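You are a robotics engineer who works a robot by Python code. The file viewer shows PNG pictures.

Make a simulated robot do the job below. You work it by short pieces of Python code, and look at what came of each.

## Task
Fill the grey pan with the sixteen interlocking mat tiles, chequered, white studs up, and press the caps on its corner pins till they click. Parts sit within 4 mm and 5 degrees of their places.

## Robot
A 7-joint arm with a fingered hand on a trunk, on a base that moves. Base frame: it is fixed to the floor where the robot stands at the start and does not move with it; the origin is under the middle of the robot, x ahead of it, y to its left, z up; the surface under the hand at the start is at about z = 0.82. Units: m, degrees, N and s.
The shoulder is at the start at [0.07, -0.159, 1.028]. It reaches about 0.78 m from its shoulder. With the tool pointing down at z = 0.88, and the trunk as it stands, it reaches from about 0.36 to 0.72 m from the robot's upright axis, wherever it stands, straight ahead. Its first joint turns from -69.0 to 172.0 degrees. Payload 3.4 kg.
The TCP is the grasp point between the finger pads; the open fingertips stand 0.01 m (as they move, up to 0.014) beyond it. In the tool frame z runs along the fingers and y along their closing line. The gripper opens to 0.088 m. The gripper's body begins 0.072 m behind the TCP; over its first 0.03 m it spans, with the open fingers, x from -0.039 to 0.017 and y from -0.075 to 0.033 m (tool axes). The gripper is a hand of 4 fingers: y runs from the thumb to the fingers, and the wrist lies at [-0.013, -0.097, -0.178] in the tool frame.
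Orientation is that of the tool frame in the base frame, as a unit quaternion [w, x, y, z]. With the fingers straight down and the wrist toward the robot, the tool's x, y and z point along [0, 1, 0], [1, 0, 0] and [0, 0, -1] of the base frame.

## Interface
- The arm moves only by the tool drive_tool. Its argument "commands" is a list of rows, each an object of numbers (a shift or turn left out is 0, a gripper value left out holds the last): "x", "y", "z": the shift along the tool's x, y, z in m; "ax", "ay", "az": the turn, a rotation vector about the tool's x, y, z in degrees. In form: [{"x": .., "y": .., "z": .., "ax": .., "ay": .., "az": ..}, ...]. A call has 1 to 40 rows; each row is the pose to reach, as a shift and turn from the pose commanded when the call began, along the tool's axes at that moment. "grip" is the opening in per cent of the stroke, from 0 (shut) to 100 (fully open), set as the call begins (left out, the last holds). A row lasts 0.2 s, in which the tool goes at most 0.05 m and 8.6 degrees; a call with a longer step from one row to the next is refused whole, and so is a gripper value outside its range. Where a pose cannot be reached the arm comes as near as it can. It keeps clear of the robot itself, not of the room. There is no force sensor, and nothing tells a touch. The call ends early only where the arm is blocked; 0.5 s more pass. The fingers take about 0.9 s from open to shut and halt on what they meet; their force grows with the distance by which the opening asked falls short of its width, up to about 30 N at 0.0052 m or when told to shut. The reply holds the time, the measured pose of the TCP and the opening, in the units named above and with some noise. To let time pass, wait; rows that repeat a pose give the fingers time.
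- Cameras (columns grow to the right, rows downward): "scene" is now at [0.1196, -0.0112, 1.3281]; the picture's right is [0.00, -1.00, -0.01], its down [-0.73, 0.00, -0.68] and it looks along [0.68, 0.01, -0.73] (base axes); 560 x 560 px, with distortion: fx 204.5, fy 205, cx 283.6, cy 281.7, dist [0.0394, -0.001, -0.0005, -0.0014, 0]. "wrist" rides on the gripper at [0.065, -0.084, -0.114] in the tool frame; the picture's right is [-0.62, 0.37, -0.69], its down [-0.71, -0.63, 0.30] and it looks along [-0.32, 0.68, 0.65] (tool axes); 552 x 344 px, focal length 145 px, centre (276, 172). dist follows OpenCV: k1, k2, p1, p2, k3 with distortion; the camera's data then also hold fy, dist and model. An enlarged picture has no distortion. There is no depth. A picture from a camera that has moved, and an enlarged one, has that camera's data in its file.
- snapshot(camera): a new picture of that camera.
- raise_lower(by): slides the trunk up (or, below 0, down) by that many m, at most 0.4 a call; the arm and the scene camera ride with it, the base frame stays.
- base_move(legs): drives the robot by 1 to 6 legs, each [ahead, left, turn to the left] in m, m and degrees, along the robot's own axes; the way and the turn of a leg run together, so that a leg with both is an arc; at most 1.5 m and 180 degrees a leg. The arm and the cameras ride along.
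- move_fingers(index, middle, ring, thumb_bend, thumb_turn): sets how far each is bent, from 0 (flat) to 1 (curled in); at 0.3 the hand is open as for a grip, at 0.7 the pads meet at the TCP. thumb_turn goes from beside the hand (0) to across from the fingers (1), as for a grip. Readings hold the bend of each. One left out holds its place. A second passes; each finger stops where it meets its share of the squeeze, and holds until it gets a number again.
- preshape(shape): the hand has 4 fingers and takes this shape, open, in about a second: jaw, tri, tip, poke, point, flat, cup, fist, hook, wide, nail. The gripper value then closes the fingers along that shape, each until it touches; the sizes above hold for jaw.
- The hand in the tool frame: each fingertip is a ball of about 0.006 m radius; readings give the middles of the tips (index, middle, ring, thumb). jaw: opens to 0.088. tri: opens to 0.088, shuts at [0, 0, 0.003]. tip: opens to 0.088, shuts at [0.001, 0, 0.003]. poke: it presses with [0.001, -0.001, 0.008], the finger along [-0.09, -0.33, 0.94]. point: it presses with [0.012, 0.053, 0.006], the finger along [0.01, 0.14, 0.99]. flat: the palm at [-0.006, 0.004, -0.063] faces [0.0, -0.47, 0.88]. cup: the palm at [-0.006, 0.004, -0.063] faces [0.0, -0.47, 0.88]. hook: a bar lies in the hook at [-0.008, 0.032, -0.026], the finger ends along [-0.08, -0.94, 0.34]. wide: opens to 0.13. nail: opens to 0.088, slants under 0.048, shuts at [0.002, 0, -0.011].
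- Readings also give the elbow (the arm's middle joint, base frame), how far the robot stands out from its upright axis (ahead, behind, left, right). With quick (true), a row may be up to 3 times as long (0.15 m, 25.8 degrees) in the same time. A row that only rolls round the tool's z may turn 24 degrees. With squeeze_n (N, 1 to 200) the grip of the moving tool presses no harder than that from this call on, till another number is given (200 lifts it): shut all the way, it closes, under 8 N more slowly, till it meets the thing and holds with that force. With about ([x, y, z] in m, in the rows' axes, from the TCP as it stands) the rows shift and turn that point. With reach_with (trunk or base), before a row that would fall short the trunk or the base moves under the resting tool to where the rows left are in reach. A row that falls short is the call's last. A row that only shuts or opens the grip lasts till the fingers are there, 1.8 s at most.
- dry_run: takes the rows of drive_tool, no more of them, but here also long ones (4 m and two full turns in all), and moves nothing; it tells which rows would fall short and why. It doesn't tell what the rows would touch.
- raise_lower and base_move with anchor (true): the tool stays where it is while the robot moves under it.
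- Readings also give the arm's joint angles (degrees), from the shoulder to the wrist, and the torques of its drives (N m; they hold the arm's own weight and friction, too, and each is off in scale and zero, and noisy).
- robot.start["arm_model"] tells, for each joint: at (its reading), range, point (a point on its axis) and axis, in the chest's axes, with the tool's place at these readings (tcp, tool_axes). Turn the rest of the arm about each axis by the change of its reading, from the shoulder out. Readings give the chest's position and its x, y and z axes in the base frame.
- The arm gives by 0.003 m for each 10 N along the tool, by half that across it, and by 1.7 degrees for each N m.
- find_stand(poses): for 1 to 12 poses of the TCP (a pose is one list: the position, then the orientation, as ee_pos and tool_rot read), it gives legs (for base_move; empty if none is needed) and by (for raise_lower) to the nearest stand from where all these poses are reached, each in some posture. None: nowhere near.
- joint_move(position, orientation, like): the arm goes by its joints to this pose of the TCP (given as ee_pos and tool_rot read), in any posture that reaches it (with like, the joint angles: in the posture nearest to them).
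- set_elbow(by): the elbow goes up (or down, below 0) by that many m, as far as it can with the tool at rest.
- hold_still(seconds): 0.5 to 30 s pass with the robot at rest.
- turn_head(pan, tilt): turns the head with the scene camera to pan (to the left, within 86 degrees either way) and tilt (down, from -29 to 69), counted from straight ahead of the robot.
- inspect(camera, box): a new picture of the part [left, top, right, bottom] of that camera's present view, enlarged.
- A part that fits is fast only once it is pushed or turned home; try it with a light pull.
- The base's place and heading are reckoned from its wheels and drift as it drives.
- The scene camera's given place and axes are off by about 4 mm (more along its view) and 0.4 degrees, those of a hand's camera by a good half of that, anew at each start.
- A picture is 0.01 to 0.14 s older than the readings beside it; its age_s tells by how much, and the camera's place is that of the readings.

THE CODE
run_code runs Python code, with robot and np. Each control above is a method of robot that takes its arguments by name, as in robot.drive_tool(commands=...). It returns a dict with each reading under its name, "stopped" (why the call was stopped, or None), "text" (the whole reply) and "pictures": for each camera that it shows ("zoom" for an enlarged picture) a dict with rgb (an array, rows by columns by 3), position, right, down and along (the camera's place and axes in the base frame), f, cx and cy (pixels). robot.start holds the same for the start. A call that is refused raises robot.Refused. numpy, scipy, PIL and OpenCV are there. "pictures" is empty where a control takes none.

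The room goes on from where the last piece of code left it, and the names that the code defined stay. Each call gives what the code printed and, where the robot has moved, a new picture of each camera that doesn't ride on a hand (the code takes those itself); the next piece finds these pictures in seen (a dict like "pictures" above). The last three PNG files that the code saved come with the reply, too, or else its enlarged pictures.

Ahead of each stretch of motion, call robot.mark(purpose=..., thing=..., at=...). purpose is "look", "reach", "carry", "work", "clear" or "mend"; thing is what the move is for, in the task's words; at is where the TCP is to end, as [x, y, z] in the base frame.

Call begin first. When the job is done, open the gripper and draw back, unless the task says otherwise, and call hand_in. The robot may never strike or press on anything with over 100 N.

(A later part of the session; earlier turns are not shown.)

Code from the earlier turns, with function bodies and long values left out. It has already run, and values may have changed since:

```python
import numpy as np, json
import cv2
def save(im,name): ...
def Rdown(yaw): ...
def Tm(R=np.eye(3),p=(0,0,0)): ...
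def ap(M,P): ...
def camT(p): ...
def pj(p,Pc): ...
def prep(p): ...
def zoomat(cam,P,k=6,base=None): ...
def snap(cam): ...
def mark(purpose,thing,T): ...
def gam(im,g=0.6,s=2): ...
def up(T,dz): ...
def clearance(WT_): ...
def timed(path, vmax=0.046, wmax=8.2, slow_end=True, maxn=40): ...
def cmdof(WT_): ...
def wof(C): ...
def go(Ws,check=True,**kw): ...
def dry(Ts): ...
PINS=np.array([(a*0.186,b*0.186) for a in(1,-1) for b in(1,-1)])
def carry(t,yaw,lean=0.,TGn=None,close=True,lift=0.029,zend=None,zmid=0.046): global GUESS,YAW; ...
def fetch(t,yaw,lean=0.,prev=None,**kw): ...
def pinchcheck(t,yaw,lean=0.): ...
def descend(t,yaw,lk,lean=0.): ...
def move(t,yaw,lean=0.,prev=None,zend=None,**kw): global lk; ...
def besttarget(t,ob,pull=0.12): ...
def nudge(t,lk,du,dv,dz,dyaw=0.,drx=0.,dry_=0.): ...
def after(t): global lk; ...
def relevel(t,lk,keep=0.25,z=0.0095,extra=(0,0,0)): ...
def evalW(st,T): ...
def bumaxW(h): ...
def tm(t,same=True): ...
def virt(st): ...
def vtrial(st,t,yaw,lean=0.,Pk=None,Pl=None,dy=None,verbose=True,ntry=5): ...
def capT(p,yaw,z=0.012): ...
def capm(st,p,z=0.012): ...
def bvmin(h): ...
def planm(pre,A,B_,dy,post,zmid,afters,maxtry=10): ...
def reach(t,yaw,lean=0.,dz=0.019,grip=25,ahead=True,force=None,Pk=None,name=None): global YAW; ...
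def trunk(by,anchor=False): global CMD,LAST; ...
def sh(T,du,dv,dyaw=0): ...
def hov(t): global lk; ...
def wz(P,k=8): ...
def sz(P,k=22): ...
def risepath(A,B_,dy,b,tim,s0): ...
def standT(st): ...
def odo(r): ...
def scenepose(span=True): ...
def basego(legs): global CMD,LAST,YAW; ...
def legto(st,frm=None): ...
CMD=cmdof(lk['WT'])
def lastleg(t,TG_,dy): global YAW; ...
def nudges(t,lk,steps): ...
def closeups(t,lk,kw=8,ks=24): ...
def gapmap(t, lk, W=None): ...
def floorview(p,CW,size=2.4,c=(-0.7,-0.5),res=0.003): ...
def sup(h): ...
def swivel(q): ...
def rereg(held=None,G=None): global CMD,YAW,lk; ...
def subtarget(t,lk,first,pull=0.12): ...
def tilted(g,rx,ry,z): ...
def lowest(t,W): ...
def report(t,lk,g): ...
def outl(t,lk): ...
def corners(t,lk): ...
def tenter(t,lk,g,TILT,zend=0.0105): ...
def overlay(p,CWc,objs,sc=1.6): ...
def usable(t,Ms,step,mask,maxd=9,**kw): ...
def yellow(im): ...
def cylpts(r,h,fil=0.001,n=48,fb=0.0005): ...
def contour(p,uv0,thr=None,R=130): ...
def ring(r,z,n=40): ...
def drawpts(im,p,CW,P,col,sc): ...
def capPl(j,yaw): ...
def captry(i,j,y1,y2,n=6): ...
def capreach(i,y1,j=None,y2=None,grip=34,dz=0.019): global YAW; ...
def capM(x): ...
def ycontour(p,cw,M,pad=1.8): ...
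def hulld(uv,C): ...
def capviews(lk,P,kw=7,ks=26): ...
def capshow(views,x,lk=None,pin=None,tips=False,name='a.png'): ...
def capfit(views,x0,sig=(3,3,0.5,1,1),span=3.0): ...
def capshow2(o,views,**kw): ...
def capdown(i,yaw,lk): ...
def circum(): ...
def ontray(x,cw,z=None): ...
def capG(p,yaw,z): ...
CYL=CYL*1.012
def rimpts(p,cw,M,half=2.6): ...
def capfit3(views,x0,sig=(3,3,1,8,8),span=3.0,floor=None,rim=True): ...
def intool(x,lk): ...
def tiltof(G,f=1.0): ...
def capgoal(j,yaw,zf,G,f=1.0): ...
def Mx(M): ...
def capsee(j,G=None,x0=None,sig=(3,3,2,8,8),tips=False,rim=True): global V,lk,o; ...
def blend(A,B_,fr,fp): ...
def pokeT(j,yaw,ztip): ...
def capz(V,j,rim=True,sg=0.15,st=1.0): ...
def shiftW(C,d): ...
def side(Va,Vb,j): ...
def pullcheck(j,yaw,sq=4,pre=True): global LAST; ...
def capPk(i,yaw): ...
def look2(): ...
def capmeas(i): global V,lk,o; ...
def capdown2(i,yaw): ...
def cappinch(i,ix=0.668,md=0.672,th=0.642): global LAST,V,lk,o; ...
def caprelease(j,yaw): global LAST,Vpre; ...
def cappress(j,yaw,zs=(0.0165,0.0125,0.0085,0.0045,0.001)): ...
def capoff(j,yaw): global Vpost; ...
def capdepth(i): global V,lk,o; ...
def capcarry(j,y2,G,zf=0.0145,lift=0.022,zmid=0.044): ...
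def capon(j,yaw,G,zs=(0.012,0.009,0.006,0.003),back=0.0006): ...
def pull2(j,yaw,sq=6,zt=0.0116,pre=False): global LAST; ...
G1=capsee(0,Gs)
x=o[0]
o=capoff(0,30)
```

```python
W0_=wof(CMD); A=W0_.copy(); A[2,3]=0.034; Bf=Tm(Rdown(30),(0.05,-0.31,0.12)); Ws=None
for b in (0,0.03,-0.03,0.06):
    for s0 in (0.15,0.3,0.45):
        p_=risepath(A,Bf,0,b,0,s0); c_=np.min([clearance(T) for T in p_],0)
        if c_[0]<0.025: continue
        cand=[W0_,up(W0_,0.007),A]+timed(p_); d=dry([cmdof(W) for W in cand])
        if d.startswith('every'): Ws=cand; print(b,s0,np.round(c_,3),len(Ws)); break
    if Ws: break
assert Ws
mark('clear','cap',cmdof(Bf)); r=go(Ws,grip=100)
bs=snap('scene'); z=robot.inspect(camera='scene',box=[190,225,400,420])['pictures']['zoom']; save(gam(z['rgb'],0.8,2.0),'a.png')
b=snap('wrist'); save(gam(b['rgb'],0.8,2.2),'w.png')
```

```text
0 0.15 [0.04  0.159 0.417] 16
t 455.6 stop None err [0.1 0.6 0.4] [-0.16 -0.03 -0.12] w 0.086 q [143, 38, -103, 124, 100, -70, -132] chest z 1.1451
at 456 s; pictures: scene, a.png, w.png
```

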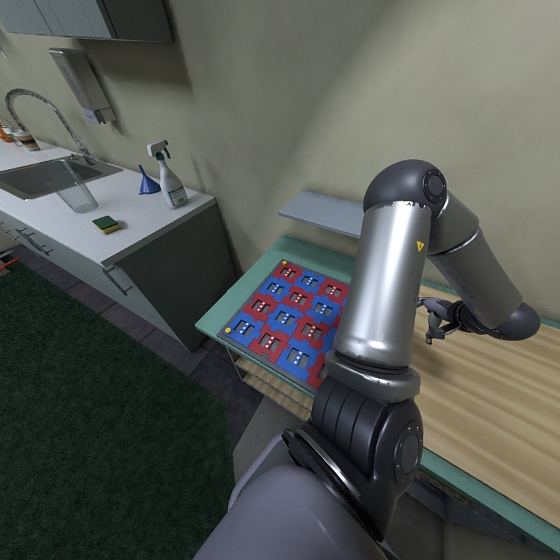

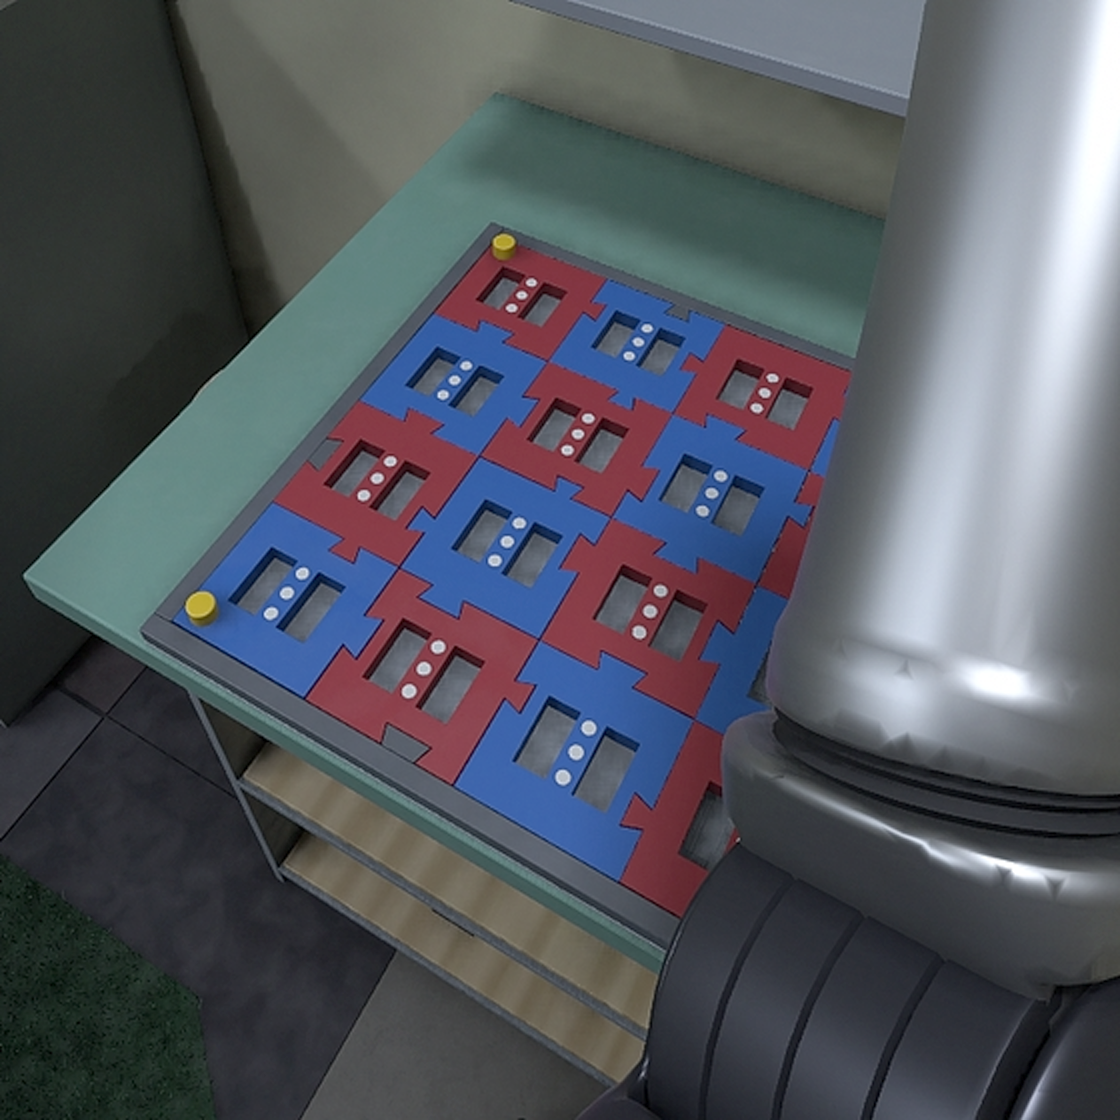

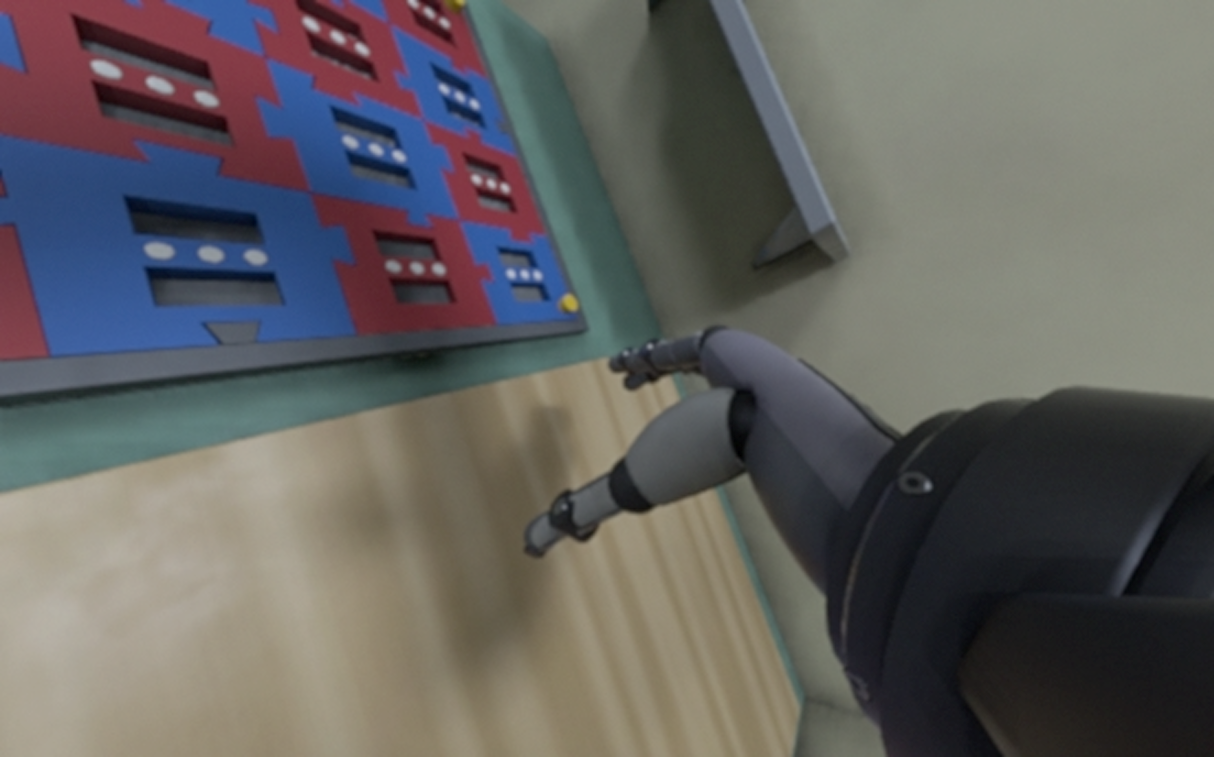

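```python
lk=look2(); bS=snap('scene'); bW=prep(snap('wrist')); ims=[]
for j,cam in ((0,'s'),(2,'s'),(1,'w')):
    P=np.r_[PINS[j],0.006]; cw=lk['cw'][cam]; b=bS if cam=='s' else bW
    p_=zoomat('scene' if cam=='s' else 'wrist',ap(camT(b)@cw,P),22 if cam=='s' else 10,b); capz([(p_,cw)],j,rim=False)
    sc=560/p_['rgb'].shape[0]; im=gam(p_['rgb'],0.7,sc).copy(); uv=pj(p_,ap(cw@capM(np.r_[PINS[j]*1000,0,0,0]),CYL)); H=uv[cv2.convexHull(uv.astype(np.float32),returnPoints=False)[:,0]]
    cv2.polylines(im,[np.round(((H+0.5)*sc-0.5)*16).astype(np.int32)],True,(255,0,0),1,cv2.LINE_AA,4); w_=im.shape[1]; ims.append(im[:555,w_//2-275:w_//2+275])
save(np.hstack(ims),'a.png')
```

```text
{'w': (1217, 0.16, 0.97), 's': (916, 0.13, 0.97)} kin [-0.61 -0.25  0.76  0.08 -0.13 -0.07]
off [0.03 0.04] z -0.2 tilt [-0.6  0.7] | on axis z -0.16 side 0.02 [(128, 137, 0.087)]
off [-0.02 -0.07] z -0.49 tilt [-1.2  0.8] | on axis z -0.59 side 0.02 [(140, 211, 0.075)]
off [ 0.39 -0.21] z -0.35 tilt [-1.6  0.7] | on axis z -0.12 side 0.35 [(113, 141, 0.069)]
at 456 s; pictures: a.png
```

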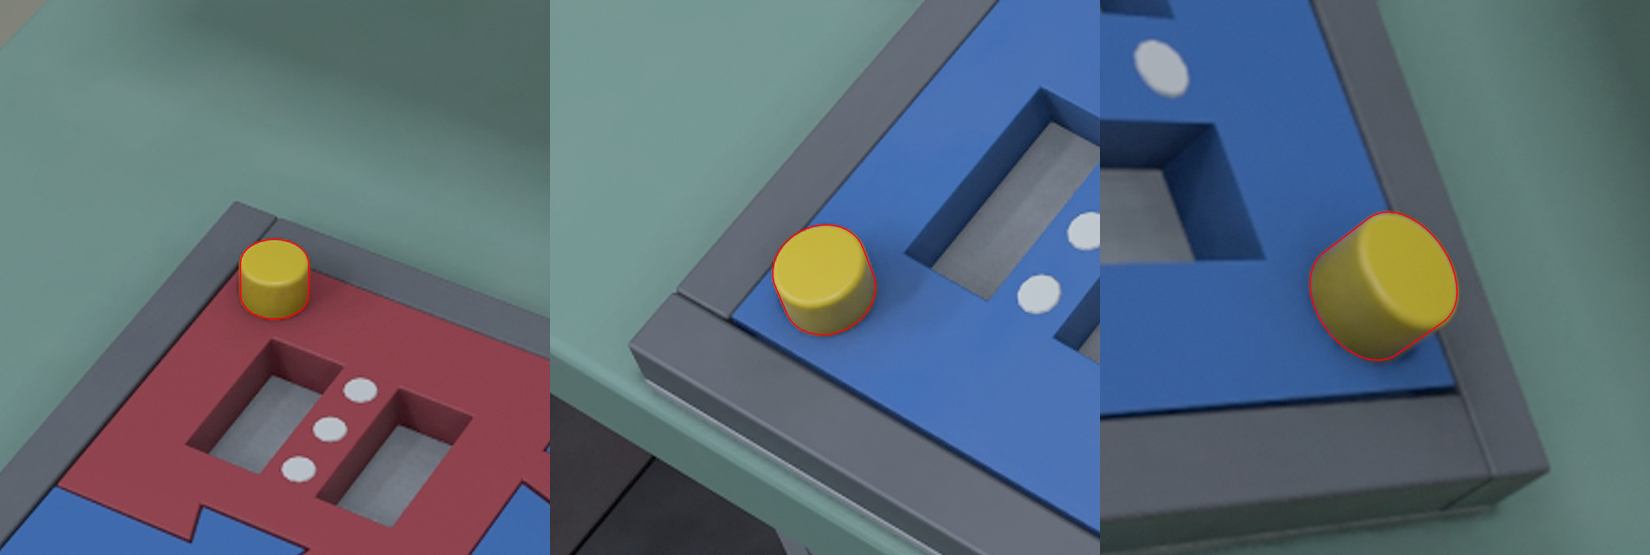

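Request:
hand_in()

```text
Handed in.
```

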